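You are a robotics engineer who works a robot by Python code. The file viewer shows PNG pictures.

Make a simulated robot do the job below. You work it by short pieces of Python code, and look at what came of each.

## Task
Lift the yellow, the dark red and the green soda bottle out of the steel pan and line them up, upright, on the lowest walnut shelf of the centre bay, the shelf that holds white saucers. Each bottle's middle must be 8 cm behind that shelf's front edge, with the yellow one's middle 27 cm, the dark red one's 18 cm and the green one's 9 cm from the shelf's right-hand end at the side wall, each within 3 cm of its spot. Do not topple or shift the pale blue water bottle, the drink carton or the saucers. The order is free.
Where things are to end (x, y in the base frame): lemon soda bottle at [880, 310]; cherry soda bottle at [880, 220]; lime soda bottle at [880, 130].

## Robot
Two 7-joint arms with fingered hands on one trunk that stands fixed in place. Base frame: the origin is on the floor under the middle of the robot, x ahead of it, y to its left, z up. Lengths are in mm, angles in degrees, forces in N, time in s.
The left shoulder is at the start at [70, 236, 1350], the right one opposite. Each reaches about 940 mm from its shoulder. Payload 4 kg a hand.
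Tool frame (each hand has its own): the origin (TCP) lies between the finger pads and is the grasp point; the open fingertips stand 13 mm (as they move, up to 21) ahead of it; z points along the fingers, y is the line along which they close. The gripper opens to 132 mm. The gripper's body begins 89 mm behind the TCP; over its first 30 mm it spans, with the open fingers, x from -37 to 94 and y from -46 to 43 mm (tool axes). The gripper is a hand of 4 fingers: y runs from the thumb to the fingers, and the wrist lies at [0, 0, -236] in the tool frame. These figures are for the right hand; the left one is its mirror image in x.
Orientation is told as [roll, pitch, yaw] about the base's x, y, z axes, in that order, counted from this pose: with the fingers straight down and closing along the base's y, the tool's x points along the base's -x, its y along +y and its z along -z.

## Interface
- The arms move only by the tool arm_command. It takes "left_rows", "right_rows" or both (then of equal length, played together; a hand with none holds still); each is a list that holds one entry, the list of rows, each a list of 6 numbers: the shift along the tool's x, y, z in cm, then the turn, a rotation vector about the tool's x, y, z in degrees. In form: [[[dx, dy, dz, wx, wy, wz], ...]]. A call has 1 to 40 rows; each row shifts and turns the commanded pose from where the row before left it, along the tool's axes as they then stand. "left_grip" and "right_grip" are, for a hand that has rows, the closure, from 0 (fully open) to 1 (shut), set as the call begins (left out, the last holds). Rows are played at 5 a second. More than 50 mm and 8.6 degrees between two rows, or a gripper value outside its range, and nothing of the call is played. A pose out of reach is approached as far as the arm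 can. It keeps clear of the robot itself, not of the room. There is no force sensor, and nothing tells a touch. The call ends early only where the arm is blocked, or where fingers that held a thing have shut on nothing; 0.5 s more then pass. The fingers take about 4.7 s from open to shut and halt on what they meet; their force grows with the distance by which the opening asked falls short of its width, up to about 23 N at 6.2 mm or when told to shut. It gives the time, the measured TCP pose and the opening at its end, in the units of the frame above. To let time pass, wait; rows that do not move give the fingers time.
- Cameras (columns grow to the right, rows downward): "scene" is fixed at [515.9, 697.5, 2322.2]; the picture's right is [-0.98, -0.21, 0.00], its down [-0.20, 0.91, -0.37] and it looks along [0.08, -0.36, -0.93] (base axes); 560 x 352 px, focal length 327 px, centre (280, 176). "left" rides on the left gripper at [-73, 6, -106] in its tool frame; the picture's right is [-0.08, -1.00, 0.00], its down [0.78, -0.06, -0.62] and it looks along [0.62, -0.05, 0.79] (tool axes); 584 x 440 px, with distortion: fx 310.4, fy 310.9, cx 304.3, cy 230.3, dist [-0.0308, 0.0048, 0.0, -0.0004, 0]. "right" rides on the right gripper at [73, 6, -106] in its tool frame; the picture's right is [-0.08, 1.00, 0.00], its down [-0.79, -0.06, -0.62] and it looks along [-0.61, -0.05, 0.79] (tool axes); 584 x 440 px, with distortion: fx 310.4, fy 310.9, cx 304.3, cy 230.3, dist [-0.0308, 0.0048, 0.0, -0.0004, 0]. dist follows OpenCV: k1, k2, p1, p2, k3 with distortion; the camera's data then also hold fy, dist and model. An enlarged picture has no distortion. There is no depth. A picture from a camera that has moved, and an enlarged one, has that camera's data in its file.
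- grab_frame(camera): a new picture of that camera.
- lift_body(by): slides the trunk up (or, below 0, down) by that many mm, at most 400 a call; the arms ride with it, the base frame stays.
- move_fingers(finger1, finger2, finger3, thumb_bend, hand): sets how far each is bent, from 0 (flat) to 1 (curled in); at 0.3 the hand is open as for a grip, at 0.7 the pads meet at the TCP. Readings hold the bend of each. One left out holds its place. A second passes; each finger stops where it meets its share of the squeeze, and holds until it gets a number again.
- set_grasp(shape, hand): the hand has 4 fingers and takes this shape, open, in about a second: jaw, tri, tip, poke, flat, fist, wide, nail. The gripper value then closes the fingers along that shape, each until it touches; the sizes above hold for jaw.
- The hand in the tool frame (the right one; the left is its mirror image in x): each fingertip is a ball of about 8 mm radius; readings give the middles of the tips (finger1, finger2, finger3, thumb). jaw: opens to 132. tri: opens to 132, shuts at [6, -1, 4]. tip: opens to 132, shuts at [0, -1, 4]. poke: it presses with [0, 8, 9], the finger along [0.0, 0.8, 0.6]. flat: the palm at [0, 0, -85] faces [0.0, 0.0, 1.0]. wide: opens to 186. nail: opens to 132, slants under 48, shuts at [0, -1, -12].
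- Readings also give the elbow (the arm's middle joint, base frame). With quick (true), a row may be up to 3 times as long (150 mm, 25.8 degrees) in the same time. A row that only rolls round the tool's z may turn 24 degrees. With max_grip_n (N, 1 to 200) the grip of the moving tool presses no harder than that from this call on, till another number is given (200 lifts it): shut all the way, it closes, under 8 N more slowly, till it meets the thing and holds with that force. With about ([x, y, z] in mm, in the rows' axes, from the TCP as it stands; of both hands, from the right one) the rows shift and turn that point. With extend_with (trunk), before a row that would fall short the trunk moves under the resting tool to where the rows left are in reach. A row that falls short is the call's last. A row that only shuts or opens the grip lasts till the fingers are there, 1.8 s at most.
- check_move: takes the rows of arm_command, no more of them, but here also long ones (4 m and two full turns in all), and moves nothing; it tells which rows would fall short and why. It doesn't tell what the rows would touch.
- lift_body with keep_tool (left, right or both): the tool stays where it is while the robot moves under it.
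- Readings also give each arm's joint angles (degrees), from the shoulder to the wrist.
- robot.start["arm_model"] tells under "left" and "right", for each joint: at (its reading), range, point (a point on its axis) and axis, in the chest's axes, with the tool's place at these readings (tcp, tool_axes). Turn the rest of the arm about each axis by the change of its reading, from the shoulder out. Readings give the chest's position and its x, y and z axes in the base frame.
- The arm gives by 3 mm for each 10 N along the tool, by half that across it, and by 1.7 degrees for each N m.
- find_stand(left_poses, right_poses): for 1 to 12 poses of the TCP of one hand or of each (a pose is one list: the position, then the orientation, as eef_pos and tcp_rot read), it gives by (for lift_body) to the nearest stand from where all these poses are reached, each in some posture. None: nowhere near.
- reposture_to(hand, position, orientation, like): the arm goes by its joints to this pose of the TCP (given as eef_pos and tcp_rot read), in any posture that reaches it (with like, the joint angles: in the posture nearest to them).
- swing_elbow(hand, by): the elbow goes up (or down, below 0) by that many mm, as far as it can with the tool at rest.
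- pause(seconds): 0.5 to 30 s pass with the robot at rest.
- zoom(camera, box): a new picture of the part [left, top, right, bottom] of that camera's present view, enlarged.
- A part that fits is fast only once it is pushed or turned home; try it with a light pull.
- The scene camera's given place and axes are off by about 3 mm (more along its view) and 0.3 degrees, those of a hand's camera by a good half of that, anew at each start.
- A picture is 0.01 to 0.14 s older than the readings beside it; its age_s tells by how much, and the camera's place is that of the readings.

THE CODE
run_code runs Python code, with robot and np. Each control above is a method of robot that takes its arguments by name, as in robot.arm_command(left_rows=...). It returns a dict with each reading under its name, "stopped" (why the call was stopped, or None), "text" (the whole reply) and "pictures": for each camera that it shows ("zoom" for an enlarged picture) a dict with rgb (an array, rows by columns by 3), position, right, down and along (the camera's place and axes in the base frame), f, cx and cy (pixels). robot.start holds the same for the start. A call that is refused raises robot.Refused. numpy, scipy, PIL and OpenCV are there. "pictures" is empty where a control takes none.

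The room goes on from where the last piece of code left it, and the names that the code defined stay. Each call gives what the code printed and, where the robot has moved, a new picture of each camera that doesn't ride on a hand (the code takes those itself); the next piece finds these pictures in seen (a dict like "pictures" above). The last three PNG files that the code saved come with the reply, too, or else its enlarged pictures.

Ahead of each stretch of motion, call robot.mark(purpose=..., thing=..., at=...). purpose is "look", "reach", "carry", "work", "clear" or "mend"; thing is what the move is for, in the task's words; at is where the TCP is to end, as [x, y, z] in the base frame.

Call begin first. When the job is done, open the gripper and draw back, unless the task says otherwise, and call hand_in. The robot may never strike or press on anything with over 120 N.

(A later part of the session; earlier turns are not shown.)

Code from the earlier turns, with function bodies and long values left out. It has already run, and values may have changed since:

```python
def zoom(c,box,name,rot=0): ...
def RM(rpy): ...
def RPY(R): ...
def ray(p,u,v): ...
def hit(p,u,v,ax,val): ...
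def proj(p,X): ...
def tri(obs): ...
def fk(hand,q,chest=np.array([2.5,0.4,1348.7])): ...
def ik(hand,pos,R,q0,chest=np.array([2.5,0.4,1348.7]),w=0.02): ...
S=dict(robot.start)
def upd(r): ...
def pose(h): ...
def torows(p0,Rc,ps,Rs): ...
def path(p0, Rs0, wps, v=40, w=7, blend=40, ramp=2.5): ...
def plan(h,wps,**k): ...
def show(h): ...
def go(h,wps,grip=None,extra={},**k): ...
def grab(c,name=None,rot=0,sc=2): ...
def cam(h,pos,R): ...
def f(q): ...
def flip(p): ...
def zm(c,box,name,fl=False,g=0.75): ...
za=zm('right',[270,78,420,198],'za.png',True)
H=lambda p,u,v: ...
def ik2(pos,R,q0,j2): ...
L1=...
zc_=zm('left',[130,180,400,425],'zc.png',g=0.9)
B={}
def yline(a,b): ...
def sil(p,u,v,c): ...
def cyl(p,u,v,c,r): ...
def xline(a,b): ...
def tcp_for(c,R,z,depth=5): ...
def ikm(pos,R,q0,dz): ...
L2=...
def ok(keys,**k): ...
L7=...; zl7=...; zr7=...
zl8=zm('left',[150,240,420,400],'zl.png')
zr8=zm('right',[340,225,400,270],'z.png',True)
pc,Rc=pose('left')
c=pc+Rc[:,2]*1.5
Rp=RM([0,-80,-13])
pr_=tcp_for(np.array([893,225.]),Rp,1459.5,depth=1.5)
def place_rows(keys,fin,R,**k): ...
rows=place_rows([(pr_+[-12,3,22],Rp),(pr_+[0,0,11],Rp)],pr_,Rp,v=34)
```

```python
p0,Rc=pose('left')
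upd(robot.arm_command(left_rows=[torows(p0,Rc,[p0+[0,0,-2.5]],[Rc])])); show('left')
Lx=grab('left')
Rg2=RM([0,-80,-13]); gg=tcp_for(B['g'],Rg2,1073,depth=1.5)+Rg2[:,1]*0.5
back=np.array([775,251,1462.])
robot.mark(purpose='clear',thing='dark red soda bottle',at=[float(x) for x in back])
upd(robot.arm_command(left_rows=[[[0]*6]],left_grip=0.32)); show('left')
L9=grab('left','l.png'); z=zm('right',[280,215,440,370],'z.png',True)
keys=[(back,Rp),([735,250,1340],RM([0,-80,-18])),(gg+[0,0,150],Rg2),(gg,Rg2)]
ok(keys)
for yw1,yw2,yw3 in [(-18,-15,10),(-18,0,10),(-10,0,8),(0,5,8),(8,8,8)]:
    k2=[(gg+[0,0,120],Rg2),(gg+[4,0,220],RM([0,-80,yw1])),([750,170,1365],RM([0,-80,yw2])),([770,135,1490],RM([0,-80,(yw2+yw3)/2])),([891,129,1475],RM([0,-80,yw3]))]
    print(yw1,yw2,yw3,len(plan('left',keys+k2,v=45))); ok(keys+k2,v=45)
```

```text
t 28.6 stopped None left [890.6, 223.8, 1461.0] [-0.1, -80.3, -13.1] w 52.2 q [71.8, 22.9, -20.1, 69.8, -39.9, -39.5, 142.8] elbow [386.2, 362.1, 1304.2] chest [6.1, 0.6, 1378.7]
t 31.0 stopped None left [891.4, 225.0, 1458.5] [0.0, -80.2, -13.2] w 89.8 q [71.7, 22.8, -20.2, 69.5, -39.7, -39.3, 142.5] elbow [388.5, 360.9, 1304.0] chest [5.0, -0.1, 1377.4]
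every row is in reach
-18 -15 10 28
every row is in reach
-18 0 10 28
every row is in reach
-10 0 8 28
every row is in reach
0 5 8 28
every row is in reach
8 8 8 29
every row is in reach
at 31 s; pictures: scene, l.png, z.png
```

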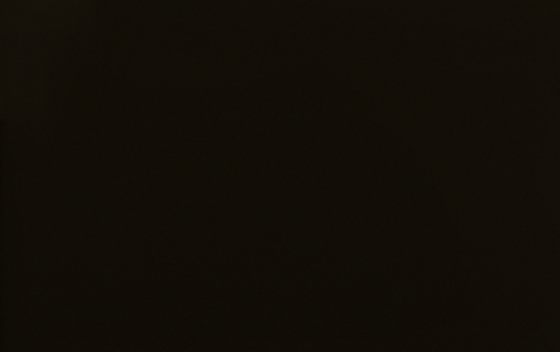

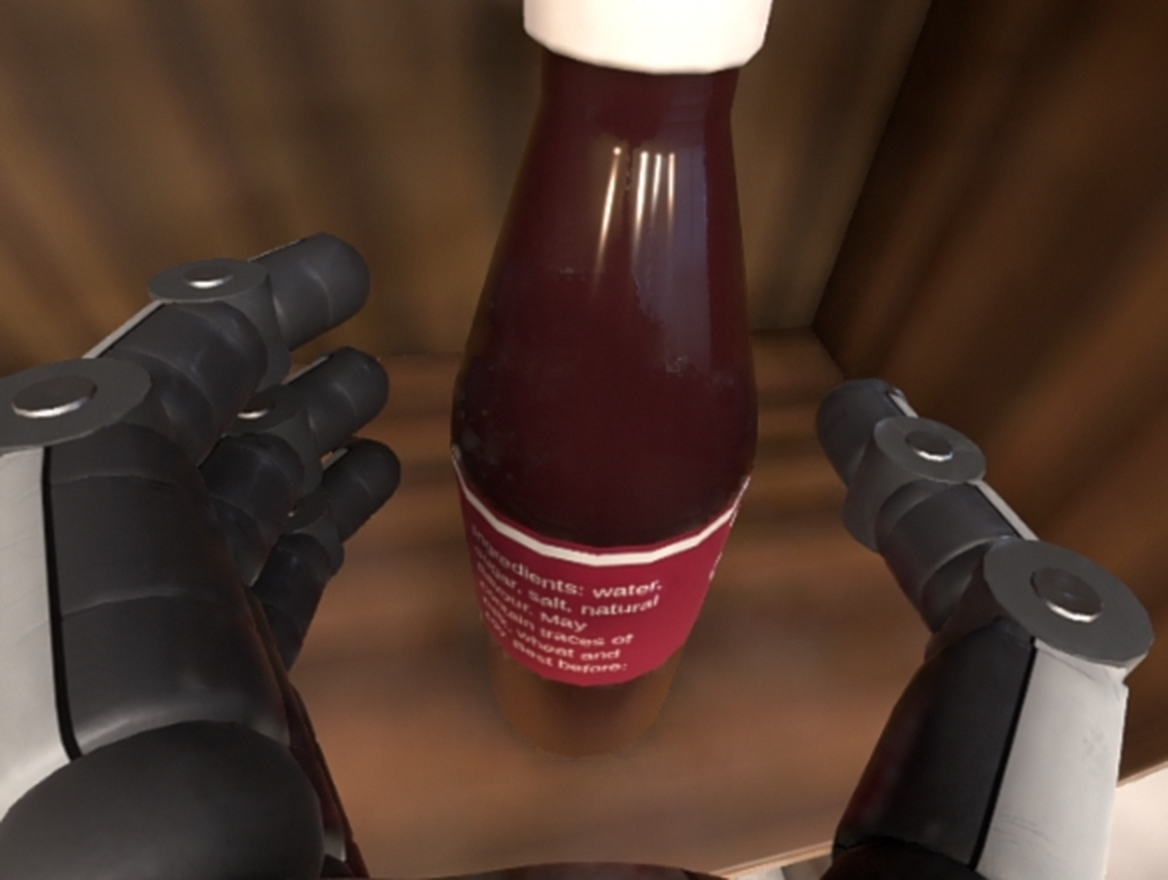

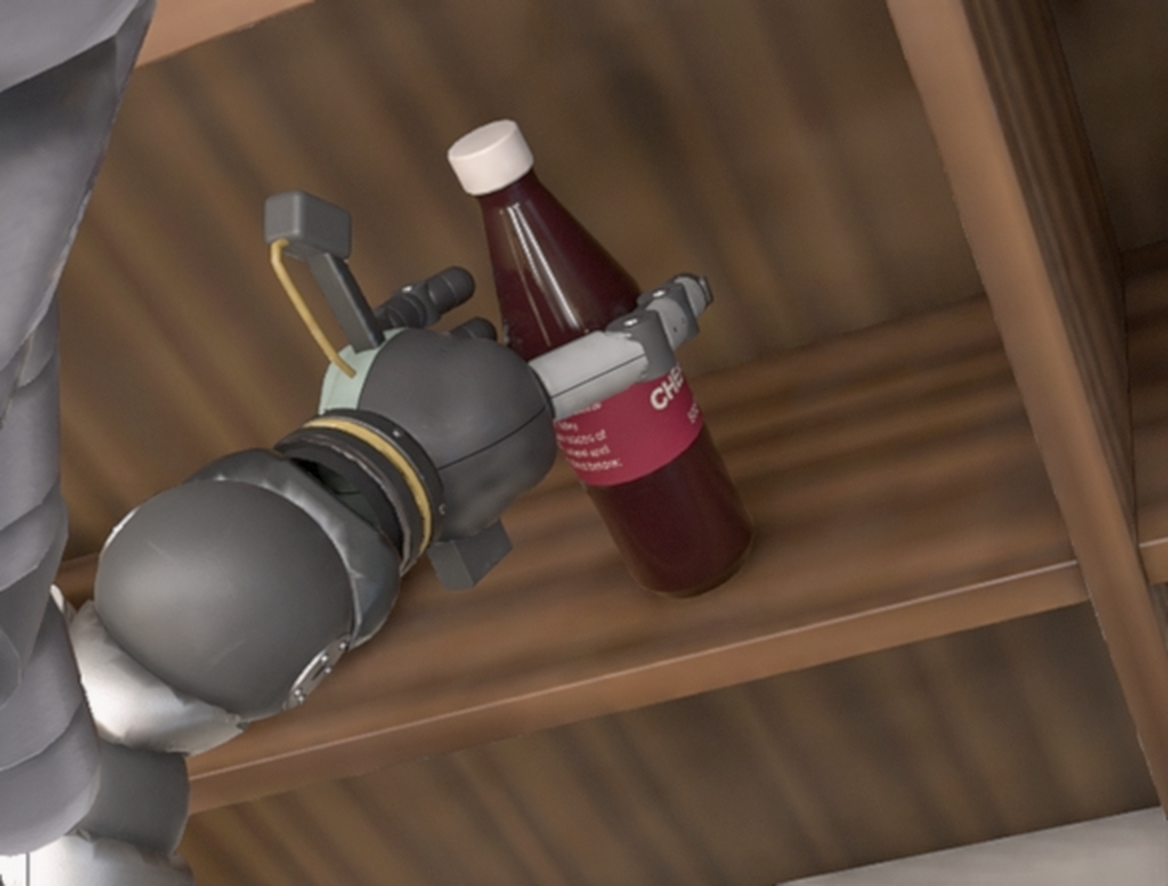

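```python
back=np.array([790,248,1455.])
robot.mark(purpose='clear',thing='dark red soda bottle',at=[float(x) for x in back])
go('left',[(back,Rp)])
L10=grab('left','l0.png'); zr10=zm('right',[280,215,440,370],'z.png',True)
robot.mark(purpose='reach',thing='green soda bottle',at=[float(x) for x in gg])
keys=[([735,250,1340],RM([0,-80,-18])),(gg+[0,0,150],Rg2),(gg,Rg2)]
if ok(keys):
    go('left',keys)
    L11=grab('left','l.png'); z=zm('right',[280,70,440,200],'z.png',True)
```

```text
t 32.7 stopped None left [790.4, 247.6, 1454.3] [1.5, -79.8, -13.9] w 89.8 q [61.0, 26.5, -7.0, 93.9, -59.2, -49.2, 157.3] elbow [358.2, 385.7, 1253.8] chest [4.6, 1.0, 1378.1]
every row is in reach
t 35.9 stopped None left [635.1, 226.6, 1073.1] [-0.2, -80.0, -13.0] w 89.8 q [-7.0, 18.9, -2.0, 115.6, -12.5, -23.7, 112.1] elbow [61.1, 347.4, 1047.5] chest [3.2, 0.6, 1376.7]
at 36 s; pictures: scene, l0.png, l.png, z.png
```

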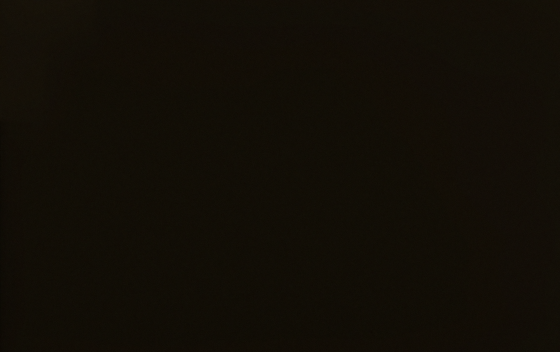

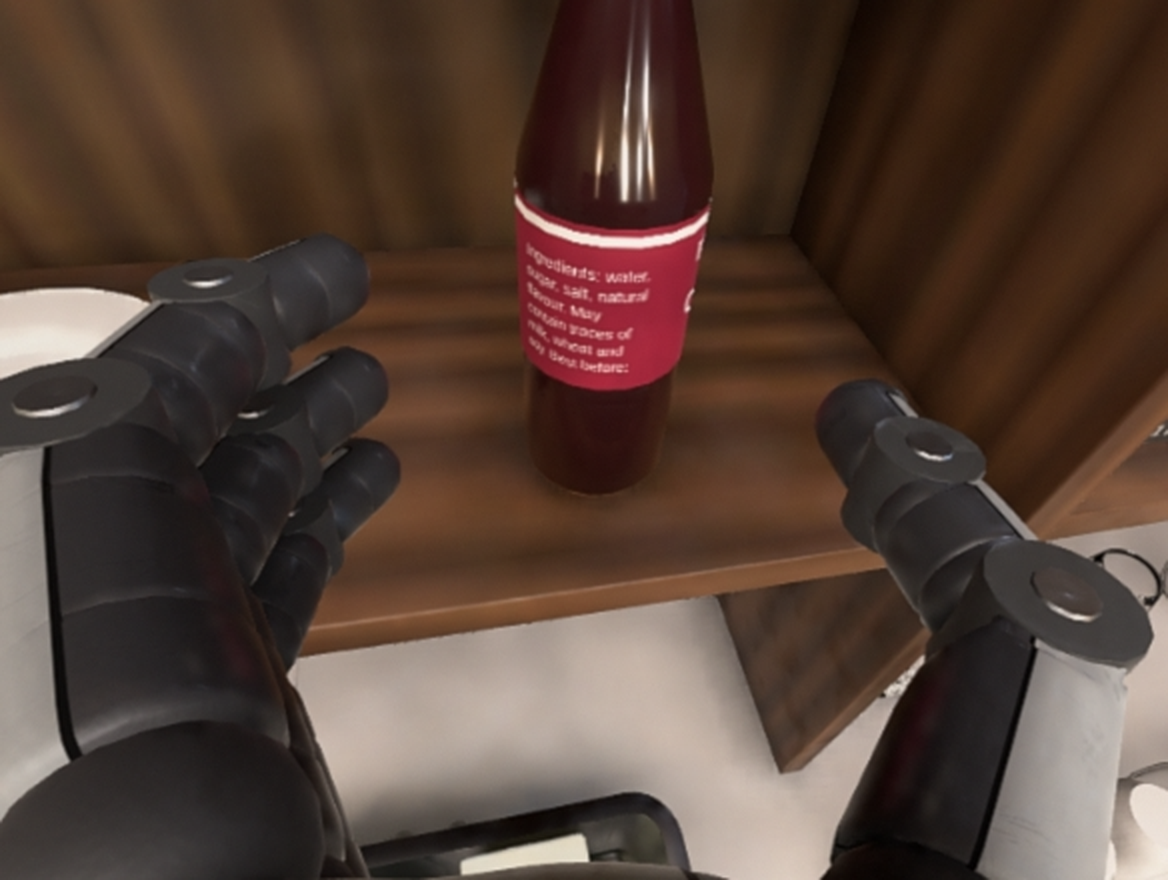

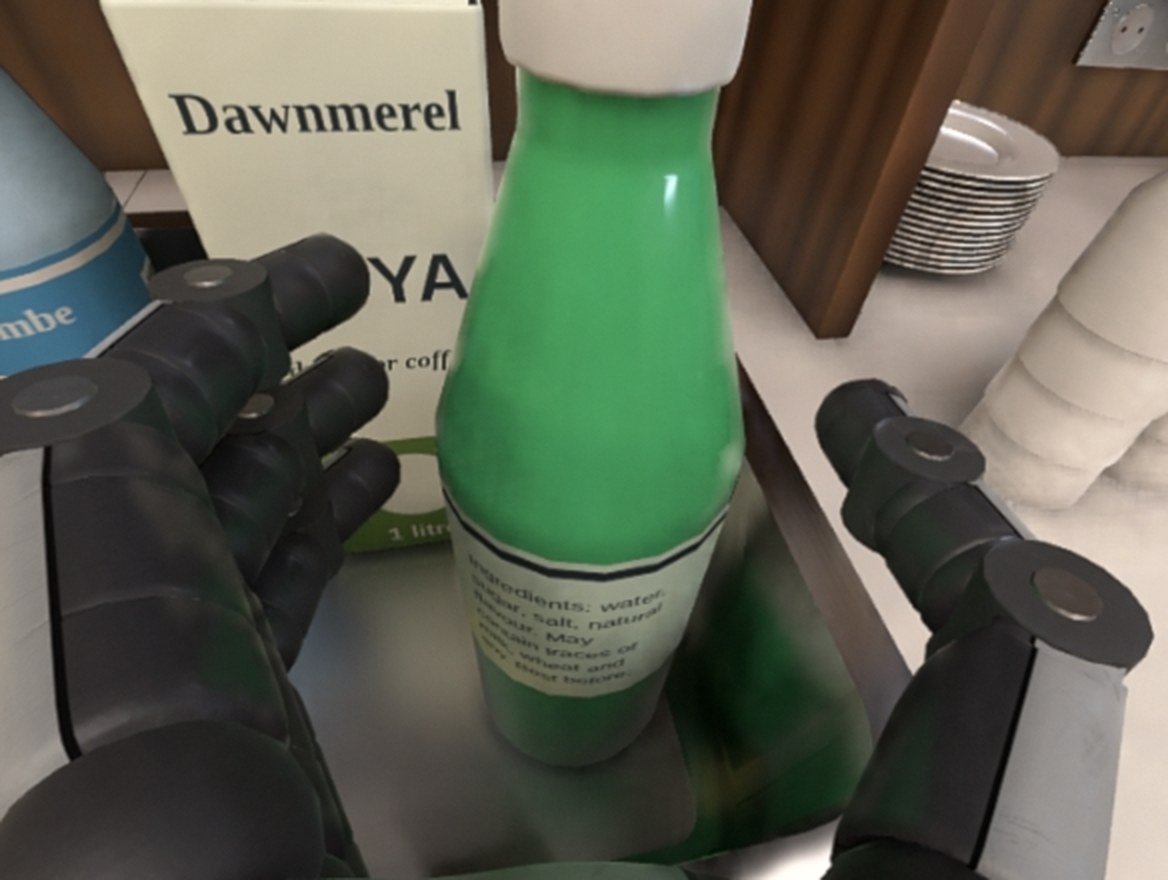

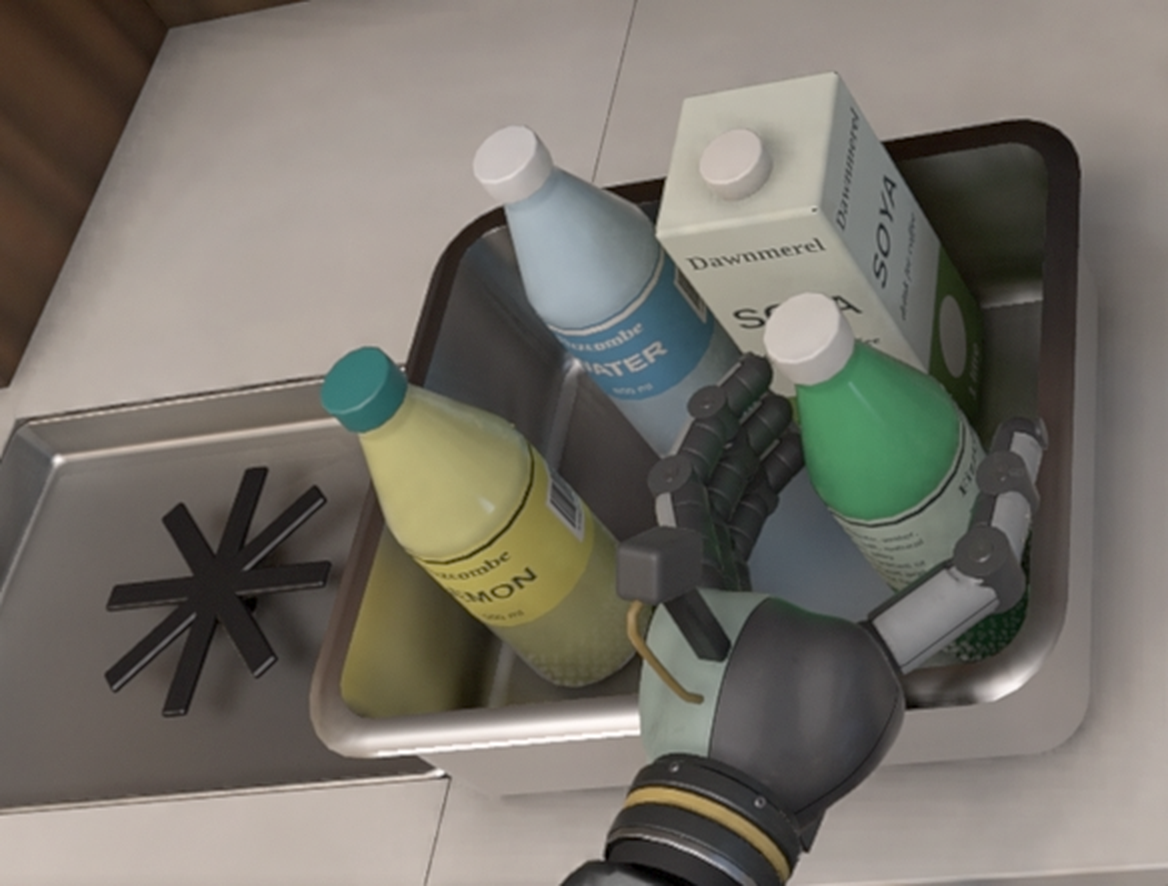

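```python
upd(robot.arm_command(left_rows=[[[0,0.1,0,0,0,0]]],left_grip=1.0)); show('left'); print(S['left_fingertips'])
L12=grab('left','l.png')
for yw1,yw2,yw3 in [(-15,-8,9),(-8,0,9),(0,3,9)]:
    k2=[(gg+[0,0,120],Rg2),(gg+[4,-3,225],RM([0,-80,yw1])),([745,170,1365],RM([0,-80,yw2])),([765,127,1492],RM([0,-80,(yw2+yw3)/2])),([891,129,1475],RM([0,-80,yw3]))]
    ok(k2)
    q=np.array(S['left_joint angles']); ps,Rs=path(*pose('left'),k2); o=[]
    for p,R in zip(ps,Rs):
        q,e,m=ikm(p,R,q,28); o.append((round(m),round(q[4]),round(q[5])))
    print(yw1,yw2,o)
print('red cap',sil(*H(zr10,483,140),np.array([893,224.])),hit(*H(zr10,483,140),2,1539.5))
print([sil(*H(L10,*uv),np.array([893,224.])) for uv in [(515,200),(711,205),(523,340),(682,360)]])
```

```text
t 38.3 stopped None left [635.8, 226.0, 1073.2] [-0.1, -80.0, -13.4] w 52.4 q [-7.0, 19.0, -1.9, 115.6, -12.5, -23.7, 112.2] elbow [62.0, 348.4, 1047.6] chest [3.5, 0.5, 1376.7]
[[-23.4, 29.3, 5.4], [-0.1, 34.4, 4.5], [22.9, 35.5, 5.4], [-0.2, -36.1, 3.7]]
every row is in reach
-15 -8 [(27, -19, -26), (24, -23, -31), (20, -29, -37), (17, -36, -43), (16, -48, -47), (15, -56, -49), (17, -61, -52), (21, -58, -59), (26, -46, -63), (31, -36, -64), (27, -31, -68), (22, -30, -73), (18, -28, -77), (17, -23, -78), (20, -15, -75), (24, -7, -71), (28, -2, -67), (30, -1, -65)]
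every row is in reach
-8 0 [(27, -19, -26), (24, -23, -31), (20, -29, -37), (17, -36, -43), (15, -40, -50), (13, -46, -57), (14, -45, -63), (18, -32, -66), (24, -21, -68), (24, -14, -71), (21, -13, -74), (18, -15, -77), (15, -16, -80), (15, -15, -80), (18, -10, -77), (23, -5, -72), (28, -2, -67), (30, -1, -65)]
every row is in reach
0 3 [(27, -19, -26), (24, -23, -31), (20, -29, -37), (17, -36, -43), (14, -29, -53), (12, -15, -62), (13, 13, -68), (18, 29, -70), (25, 36, -69), (25, 40, -70), (24, 47, -71), (21, 55, -74), (17, 58, -78), (18, 56, -77), (22, 43, -73), (25, 24, -70), (28, 0, -67), (30, -1, -65)]
red cap (np.float64(3.2), np.float64(1538.9)) [ 892.2  220.1 1539.5]
[(np.float64(31.0), np.float64(1450.7)), (np.float64(32.6), np.float64(1454.9)), (np.float64(30.0), np.float64(1394.8)), (np.float64(33.2), np.float64(1392.1))]
at 38 s; pictures: scene, l.png
```

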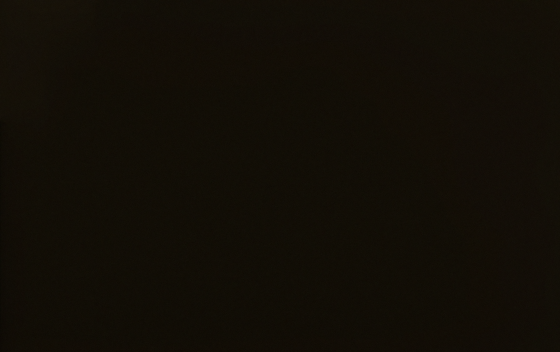

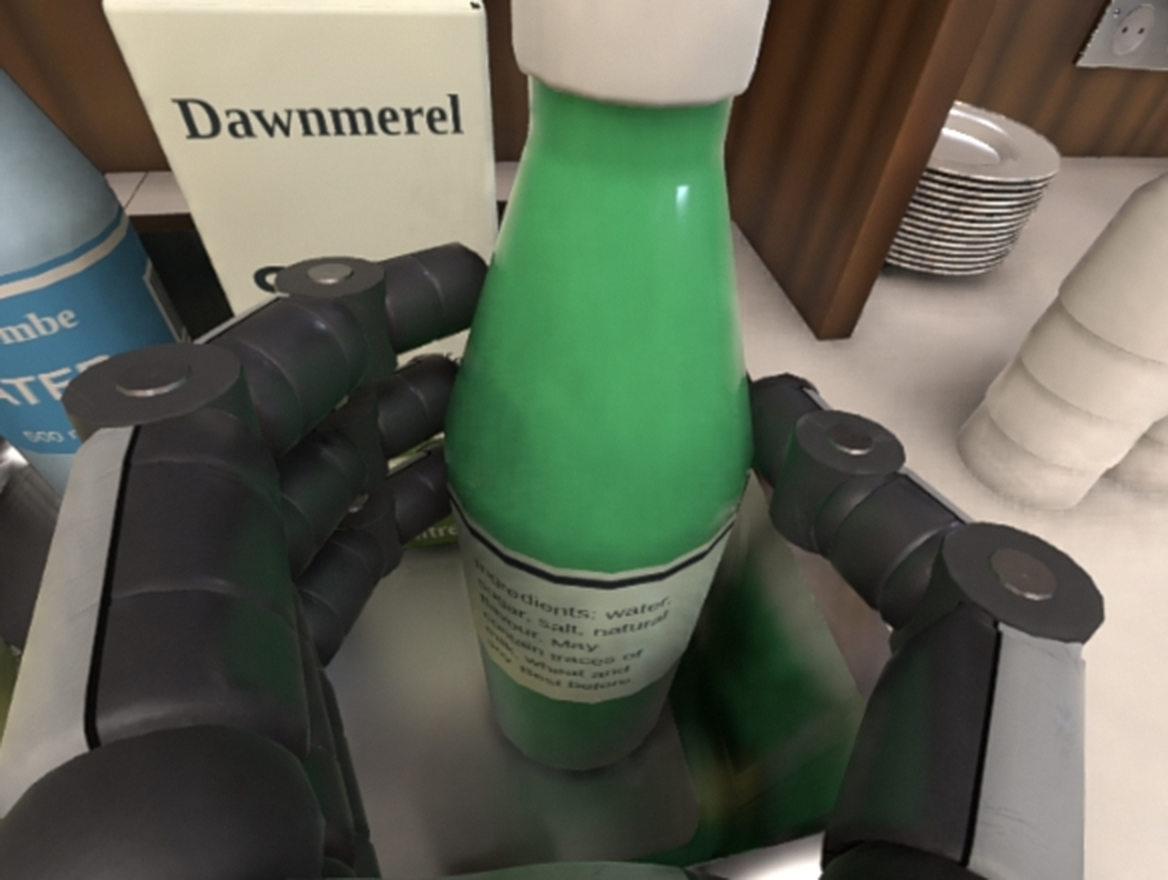

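```python
Rp2=RM([0,-80,9]); pg=tcp_for(np.array([893,127.]),Rp2,1461.8,depth=1.5)
robot.mark(purpose='carry',thing='green soda bottle',at=[float(x) for x in pg])
g1=np.array(S['left_eef_pos'])
k2=[(g1+[0,0,120],Rg2),(g1+[4,-3,225],RM([0,-80,-15])),([745,170,1365],RM([0,-80,-8])),([772,130,1490],RM([0,-80,3]))]
if ok(k2+[(pg+[0,0,12],Rp2)]):
    go('left',k2); print(S['left_fingertips'])
    L13=grab('left','l.png'); z=zm('right',[260,200,440,380],'z.png',True)
```

```text
every row is in reach
t 41.6 stopped None left [770.9, 133.6, 1490.9] [-0.5, -79.9, 3.6] w 52.3 q [67.1, 14.7, -26.7, 98.9, -27.9, -81.0, 147.6] elbow [394.8, 309.0, 1274.7] chest [5.8, 0.5, 1378.6]
[[-23.4, 29.3, 5.4], [-0.1, 34.4, 4.5], [22.9, 35.5, 5.4], [-0.2, -36.1, 3.7]]
at 42 s; pictures: scene, l.png, z.png
```

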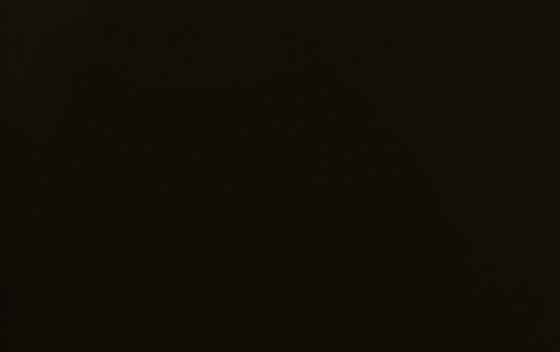

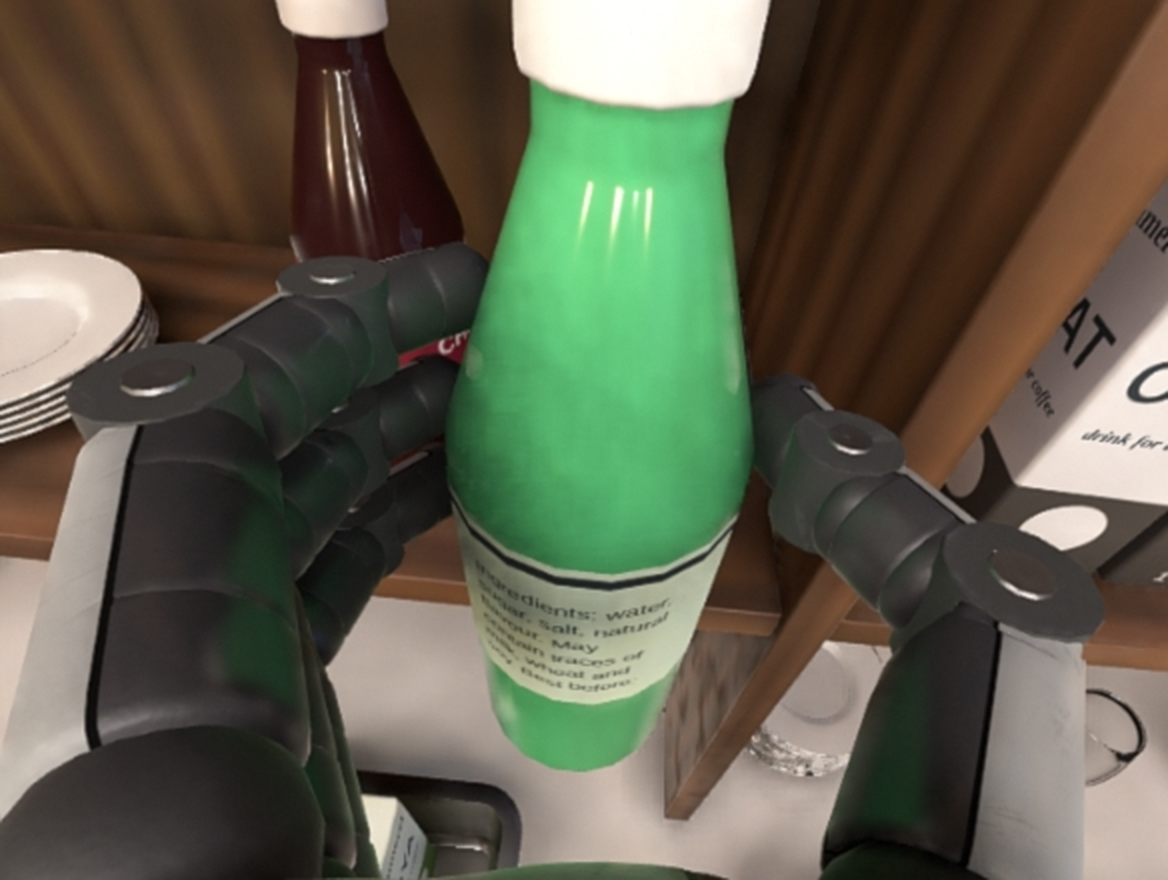

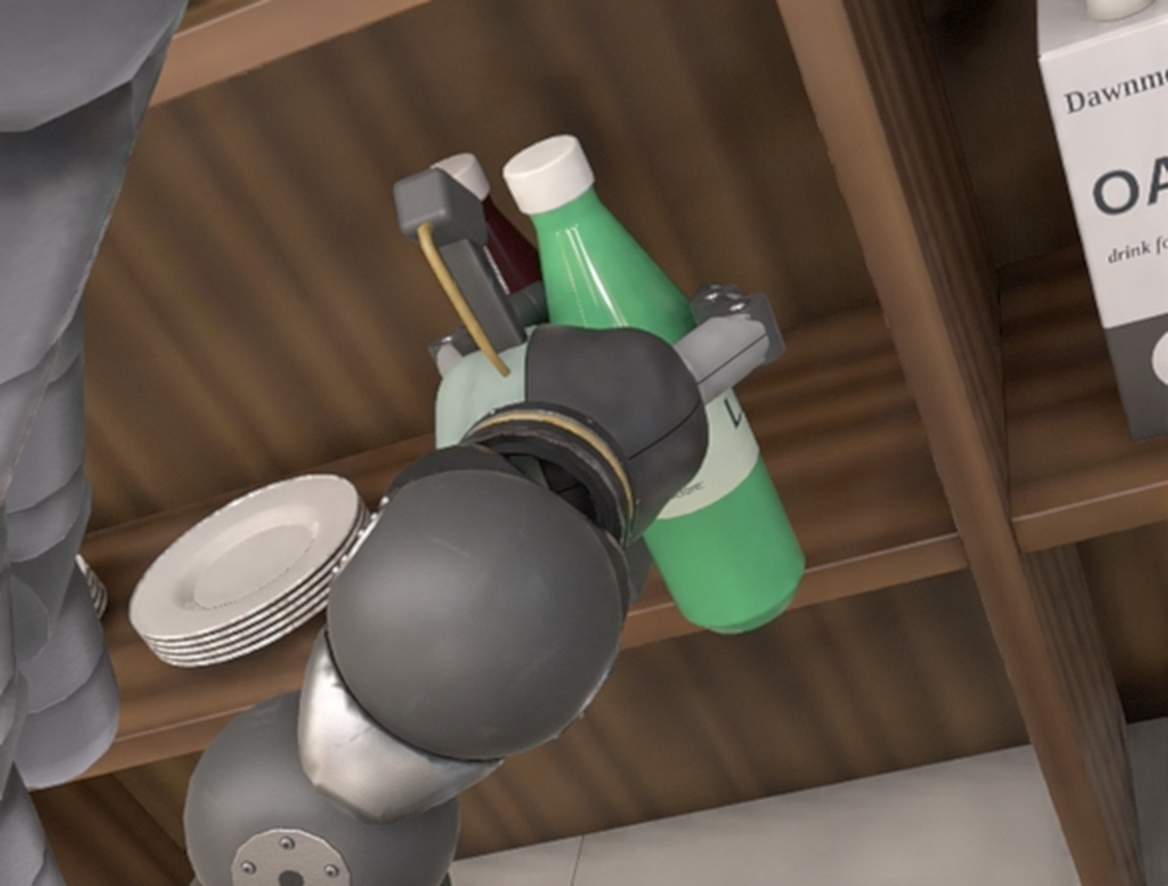

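```python
wc=hit(*H(L13,781,613),2,1330); print('wall corner',wc,'saucer edge',hit(*H(L13,143,295),2,1365))
p0,Rc=pose('left'); ps0=(p0+np.array([772,130,1490.]))/2
ps,Rs=path(ps0,Rc,[(pg+[-60,0,22],RM([0,-80,7])),(pg+[-10,0,19],Rp2),(pg+[0,0,10],Rp2)],v=28)
for h_ in (4.5,1.5,0): ps.append(pg+[0,0,h_]); Rs.append(Rp2)
if abs(wc[1]-41)<4:
    upd(robot.arm_command(left_rows=[torows(ps0,Rc,ps,Rs)])); show('left'); print(S['left_fingertips'])
    L14=grab('left','l.png'); z=zm('right',[260,200,440,380],'z.png',True)
```

```text
wall corner [ 822.7   44.1 1330. ] saucer edge [ 964.4  404.5 1365. ]
t 44.6 stopped None left [891.5, 128.1, 1462.8] [0.4, -80.4, 8.4] w 52.3 q [80.3, 14.4, -49.3, 69.6, -8.4, -64.9, 148.5] elbow [413.4, 300.4, 1340.1] chest [5.7, 1.0, 1377.4]
[[-23.4, 29.3, 5.4], [-0.1, 34.4, 4.5], [22.9, 35.5, 5.4], [-0.2, -36.1, 3.7]]
at 45 s; pictures: scene, l.png, z.png
```

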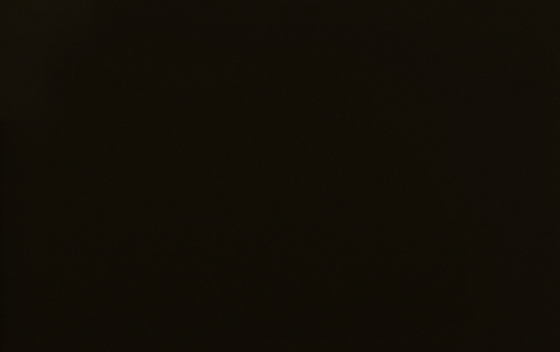

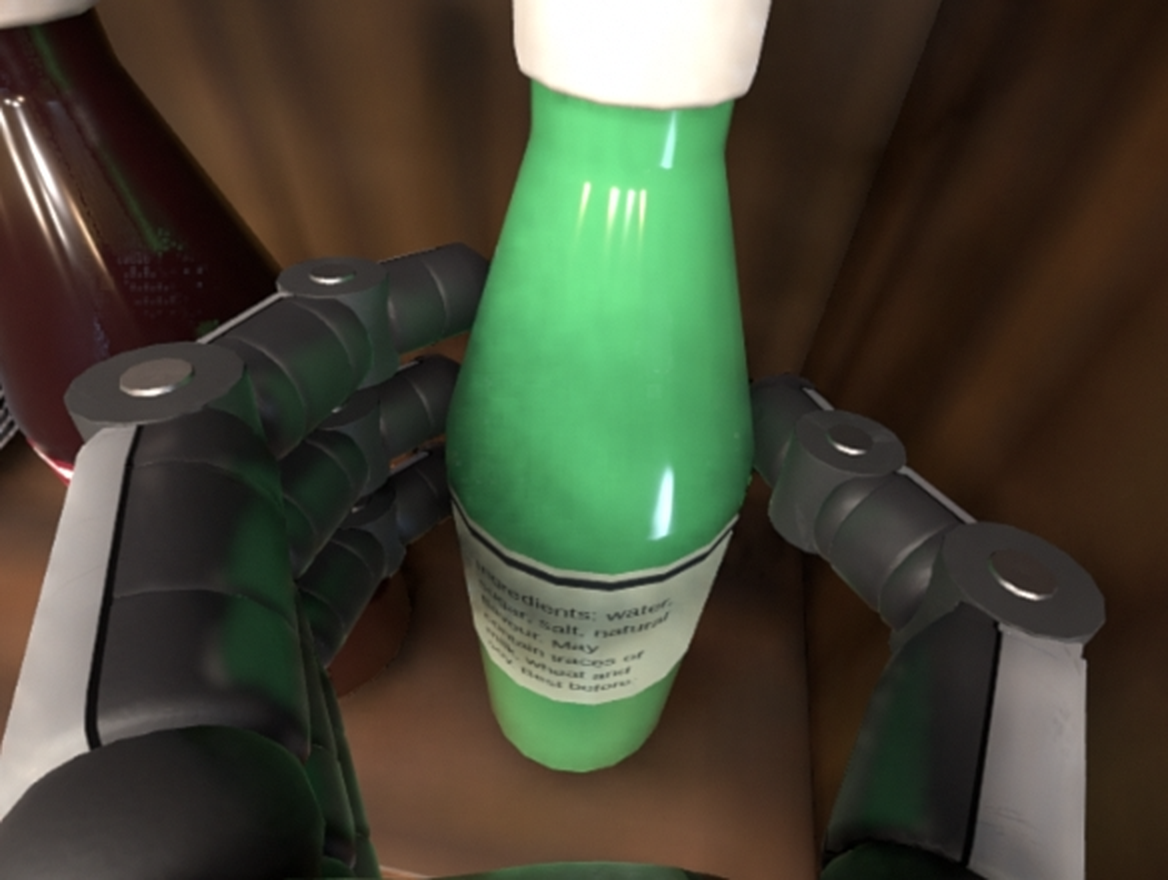

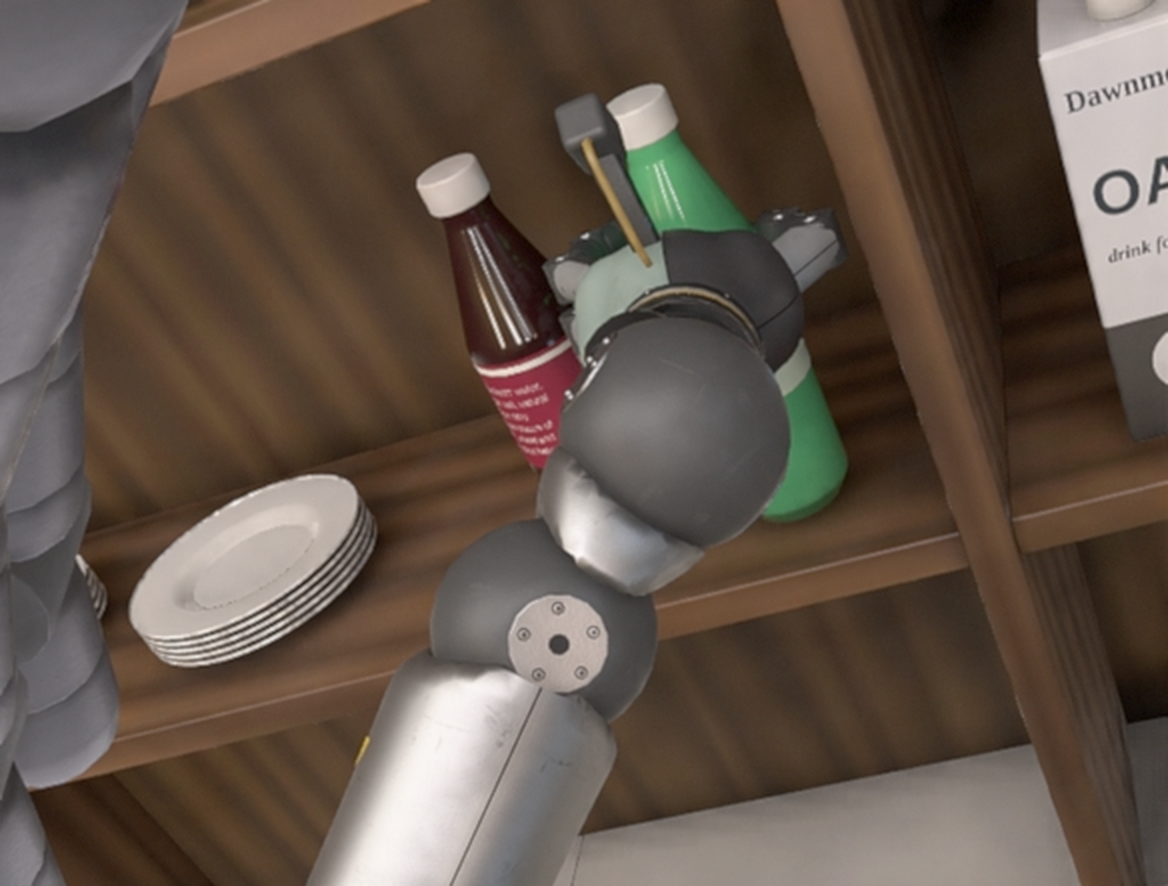

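```python
back=np.array([790,130,1460.])
robot.mark(purpose='clear',thing='green soda bottle',at=[float(x) for x in back])
upd(robot.arm_command(left_rows=[[[0]*6]],left_grip=0.43)); show('left'); print(S['left_fingertips'])
L15=grab('left','l.png'); z=zm('right',[260,200,440,380],'z.png',True)
print(tri([H(za,228,398),H(zc_,204,356)]),[sil(*H(L2,*uv),B['y']) for uv in [(410,675),(443,770)]],[sil(*H(zc_,*uv),B['y']) for uv in [(172,535),(372,440),(423,570),(270,635)]])
Rg3=RM([0,-80,-10]); gy=tcp_for(B['y'],Rg3,1073,depth=1.5)+Rg3[:,1]*0.8
keys=[([845,128,1462],RM([0,-80,8])),(back,RM([0,-80,3])),([745,290,1350],RM([0,-80,-10])),(gy+[0,0,150],Rg3),(gy,Rg3)]
k3=[(gy+[0,0,225],Rg3),([745,385,1370],RM([0,-80,-20])),([770,360,1490],RM([0,-80,-22])),([891,316,1475],RM([0,-80,-22]))]
ok(keys); ok(keys+k3,v=45)
```

```text
t 46.7 stopped None left [890.8, 128.1, 1460.9] [0.4, -80.4, 8.4] w 74.5 q [80.3, 14.4, -49.4, 69.2, -8.2, -64.6, 148.4] elbow [413.4, 300.4, 1340.1] chest [5.0, 0.0, 1378.4]
[[-22.8, 44.7, 5.0], [-0.1, 44.4, 4.7], [23.4, 46.1, 5.6], [-0.2, -46.5, 3.0]]
(array([ 641.4,  414.7, 1151.4]), [1.5, 1.5]) [(np.float64(28.6), np.float64(1071.1)), (np.float64(25.9), np.float64(917.9))] [(np.float64(33.7), np.float64(1084.4)), (np.float64(29.8), np.float64(1061.5)), (np.float64(27.6), np.float64(924.3)), (np.float64(33.0), np.float64(971.2))]
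every row is in reach
every row is in reach
at 47 s; pictures: scene, l.png, z.png
```

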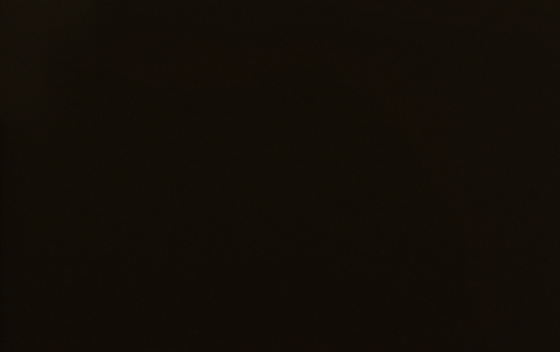

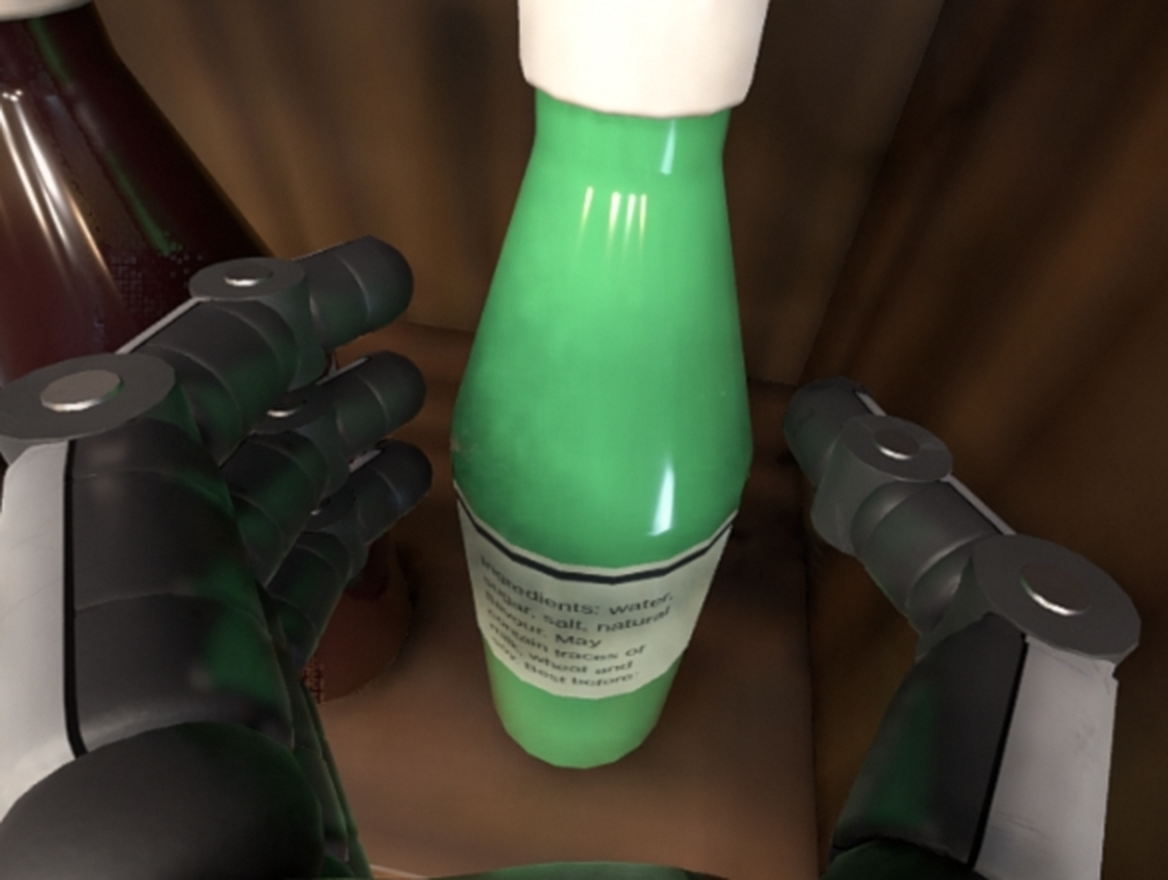

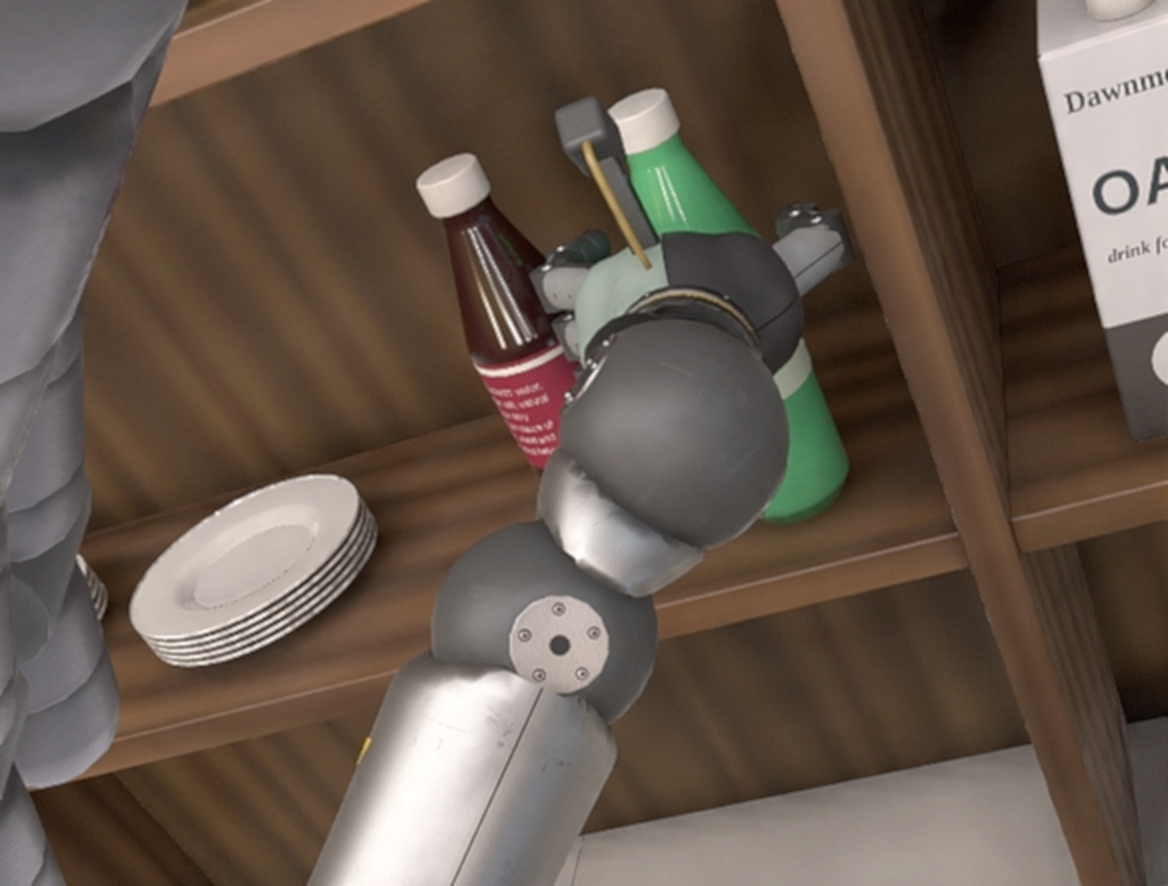

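```python
go('left',[([845,127.5,1461.5],RM([0,-80,8])),(back,RM([0,-80,3]))],v=30)
L16=grab('left','l0.png'); zr16=zm('right',[260,200,440,380],'z.png',True)
B['y'][:2]=[641.3,414.2]; gy=tcp_for(B['y'],Rg3,1073.5,depth=1.5)+Rg3[:,1]*0.8
robot.mark(purpose='reach',thing='yellow soda bottle',at=[float(x) for x in gy])
keys=[([745,290,1350],RM([0,-80,-10])),(gy+[0,0,155],Rg3),(gy,Rg3)]
if ok(keys):
    go('left',keys,grip=0.30)
    L17=grab('left','l.png'); z=zm('right',[290,70,450,200],'z.png',True)
```

```text
t 48.1 stopped None left [790.2, 130.2, 1460.0] [0.0, -79.8, 3.3] w 74.5 q [66.1, 17.5, -33.2, 96.7, -17.4, -76.9, 143.9] elbow [387.6, 324.1, 1265.6] chest [4.5, 0.2, 1378.4]
every row is in reach
t 51.8 stopped None left [641.4, 414.1, 1074.0] [-1.6, -80.3, -8.3] w 91.3 q [-0.3, 14.6, 31.7, 102.1, -45.2, -15.2, 113.2] elbow [93.5, 338.1, 1046.2] chest [3.4, 2.3, 1377.0]
at 52 s; pictures: scene, l0.png, l.png, z.png
```

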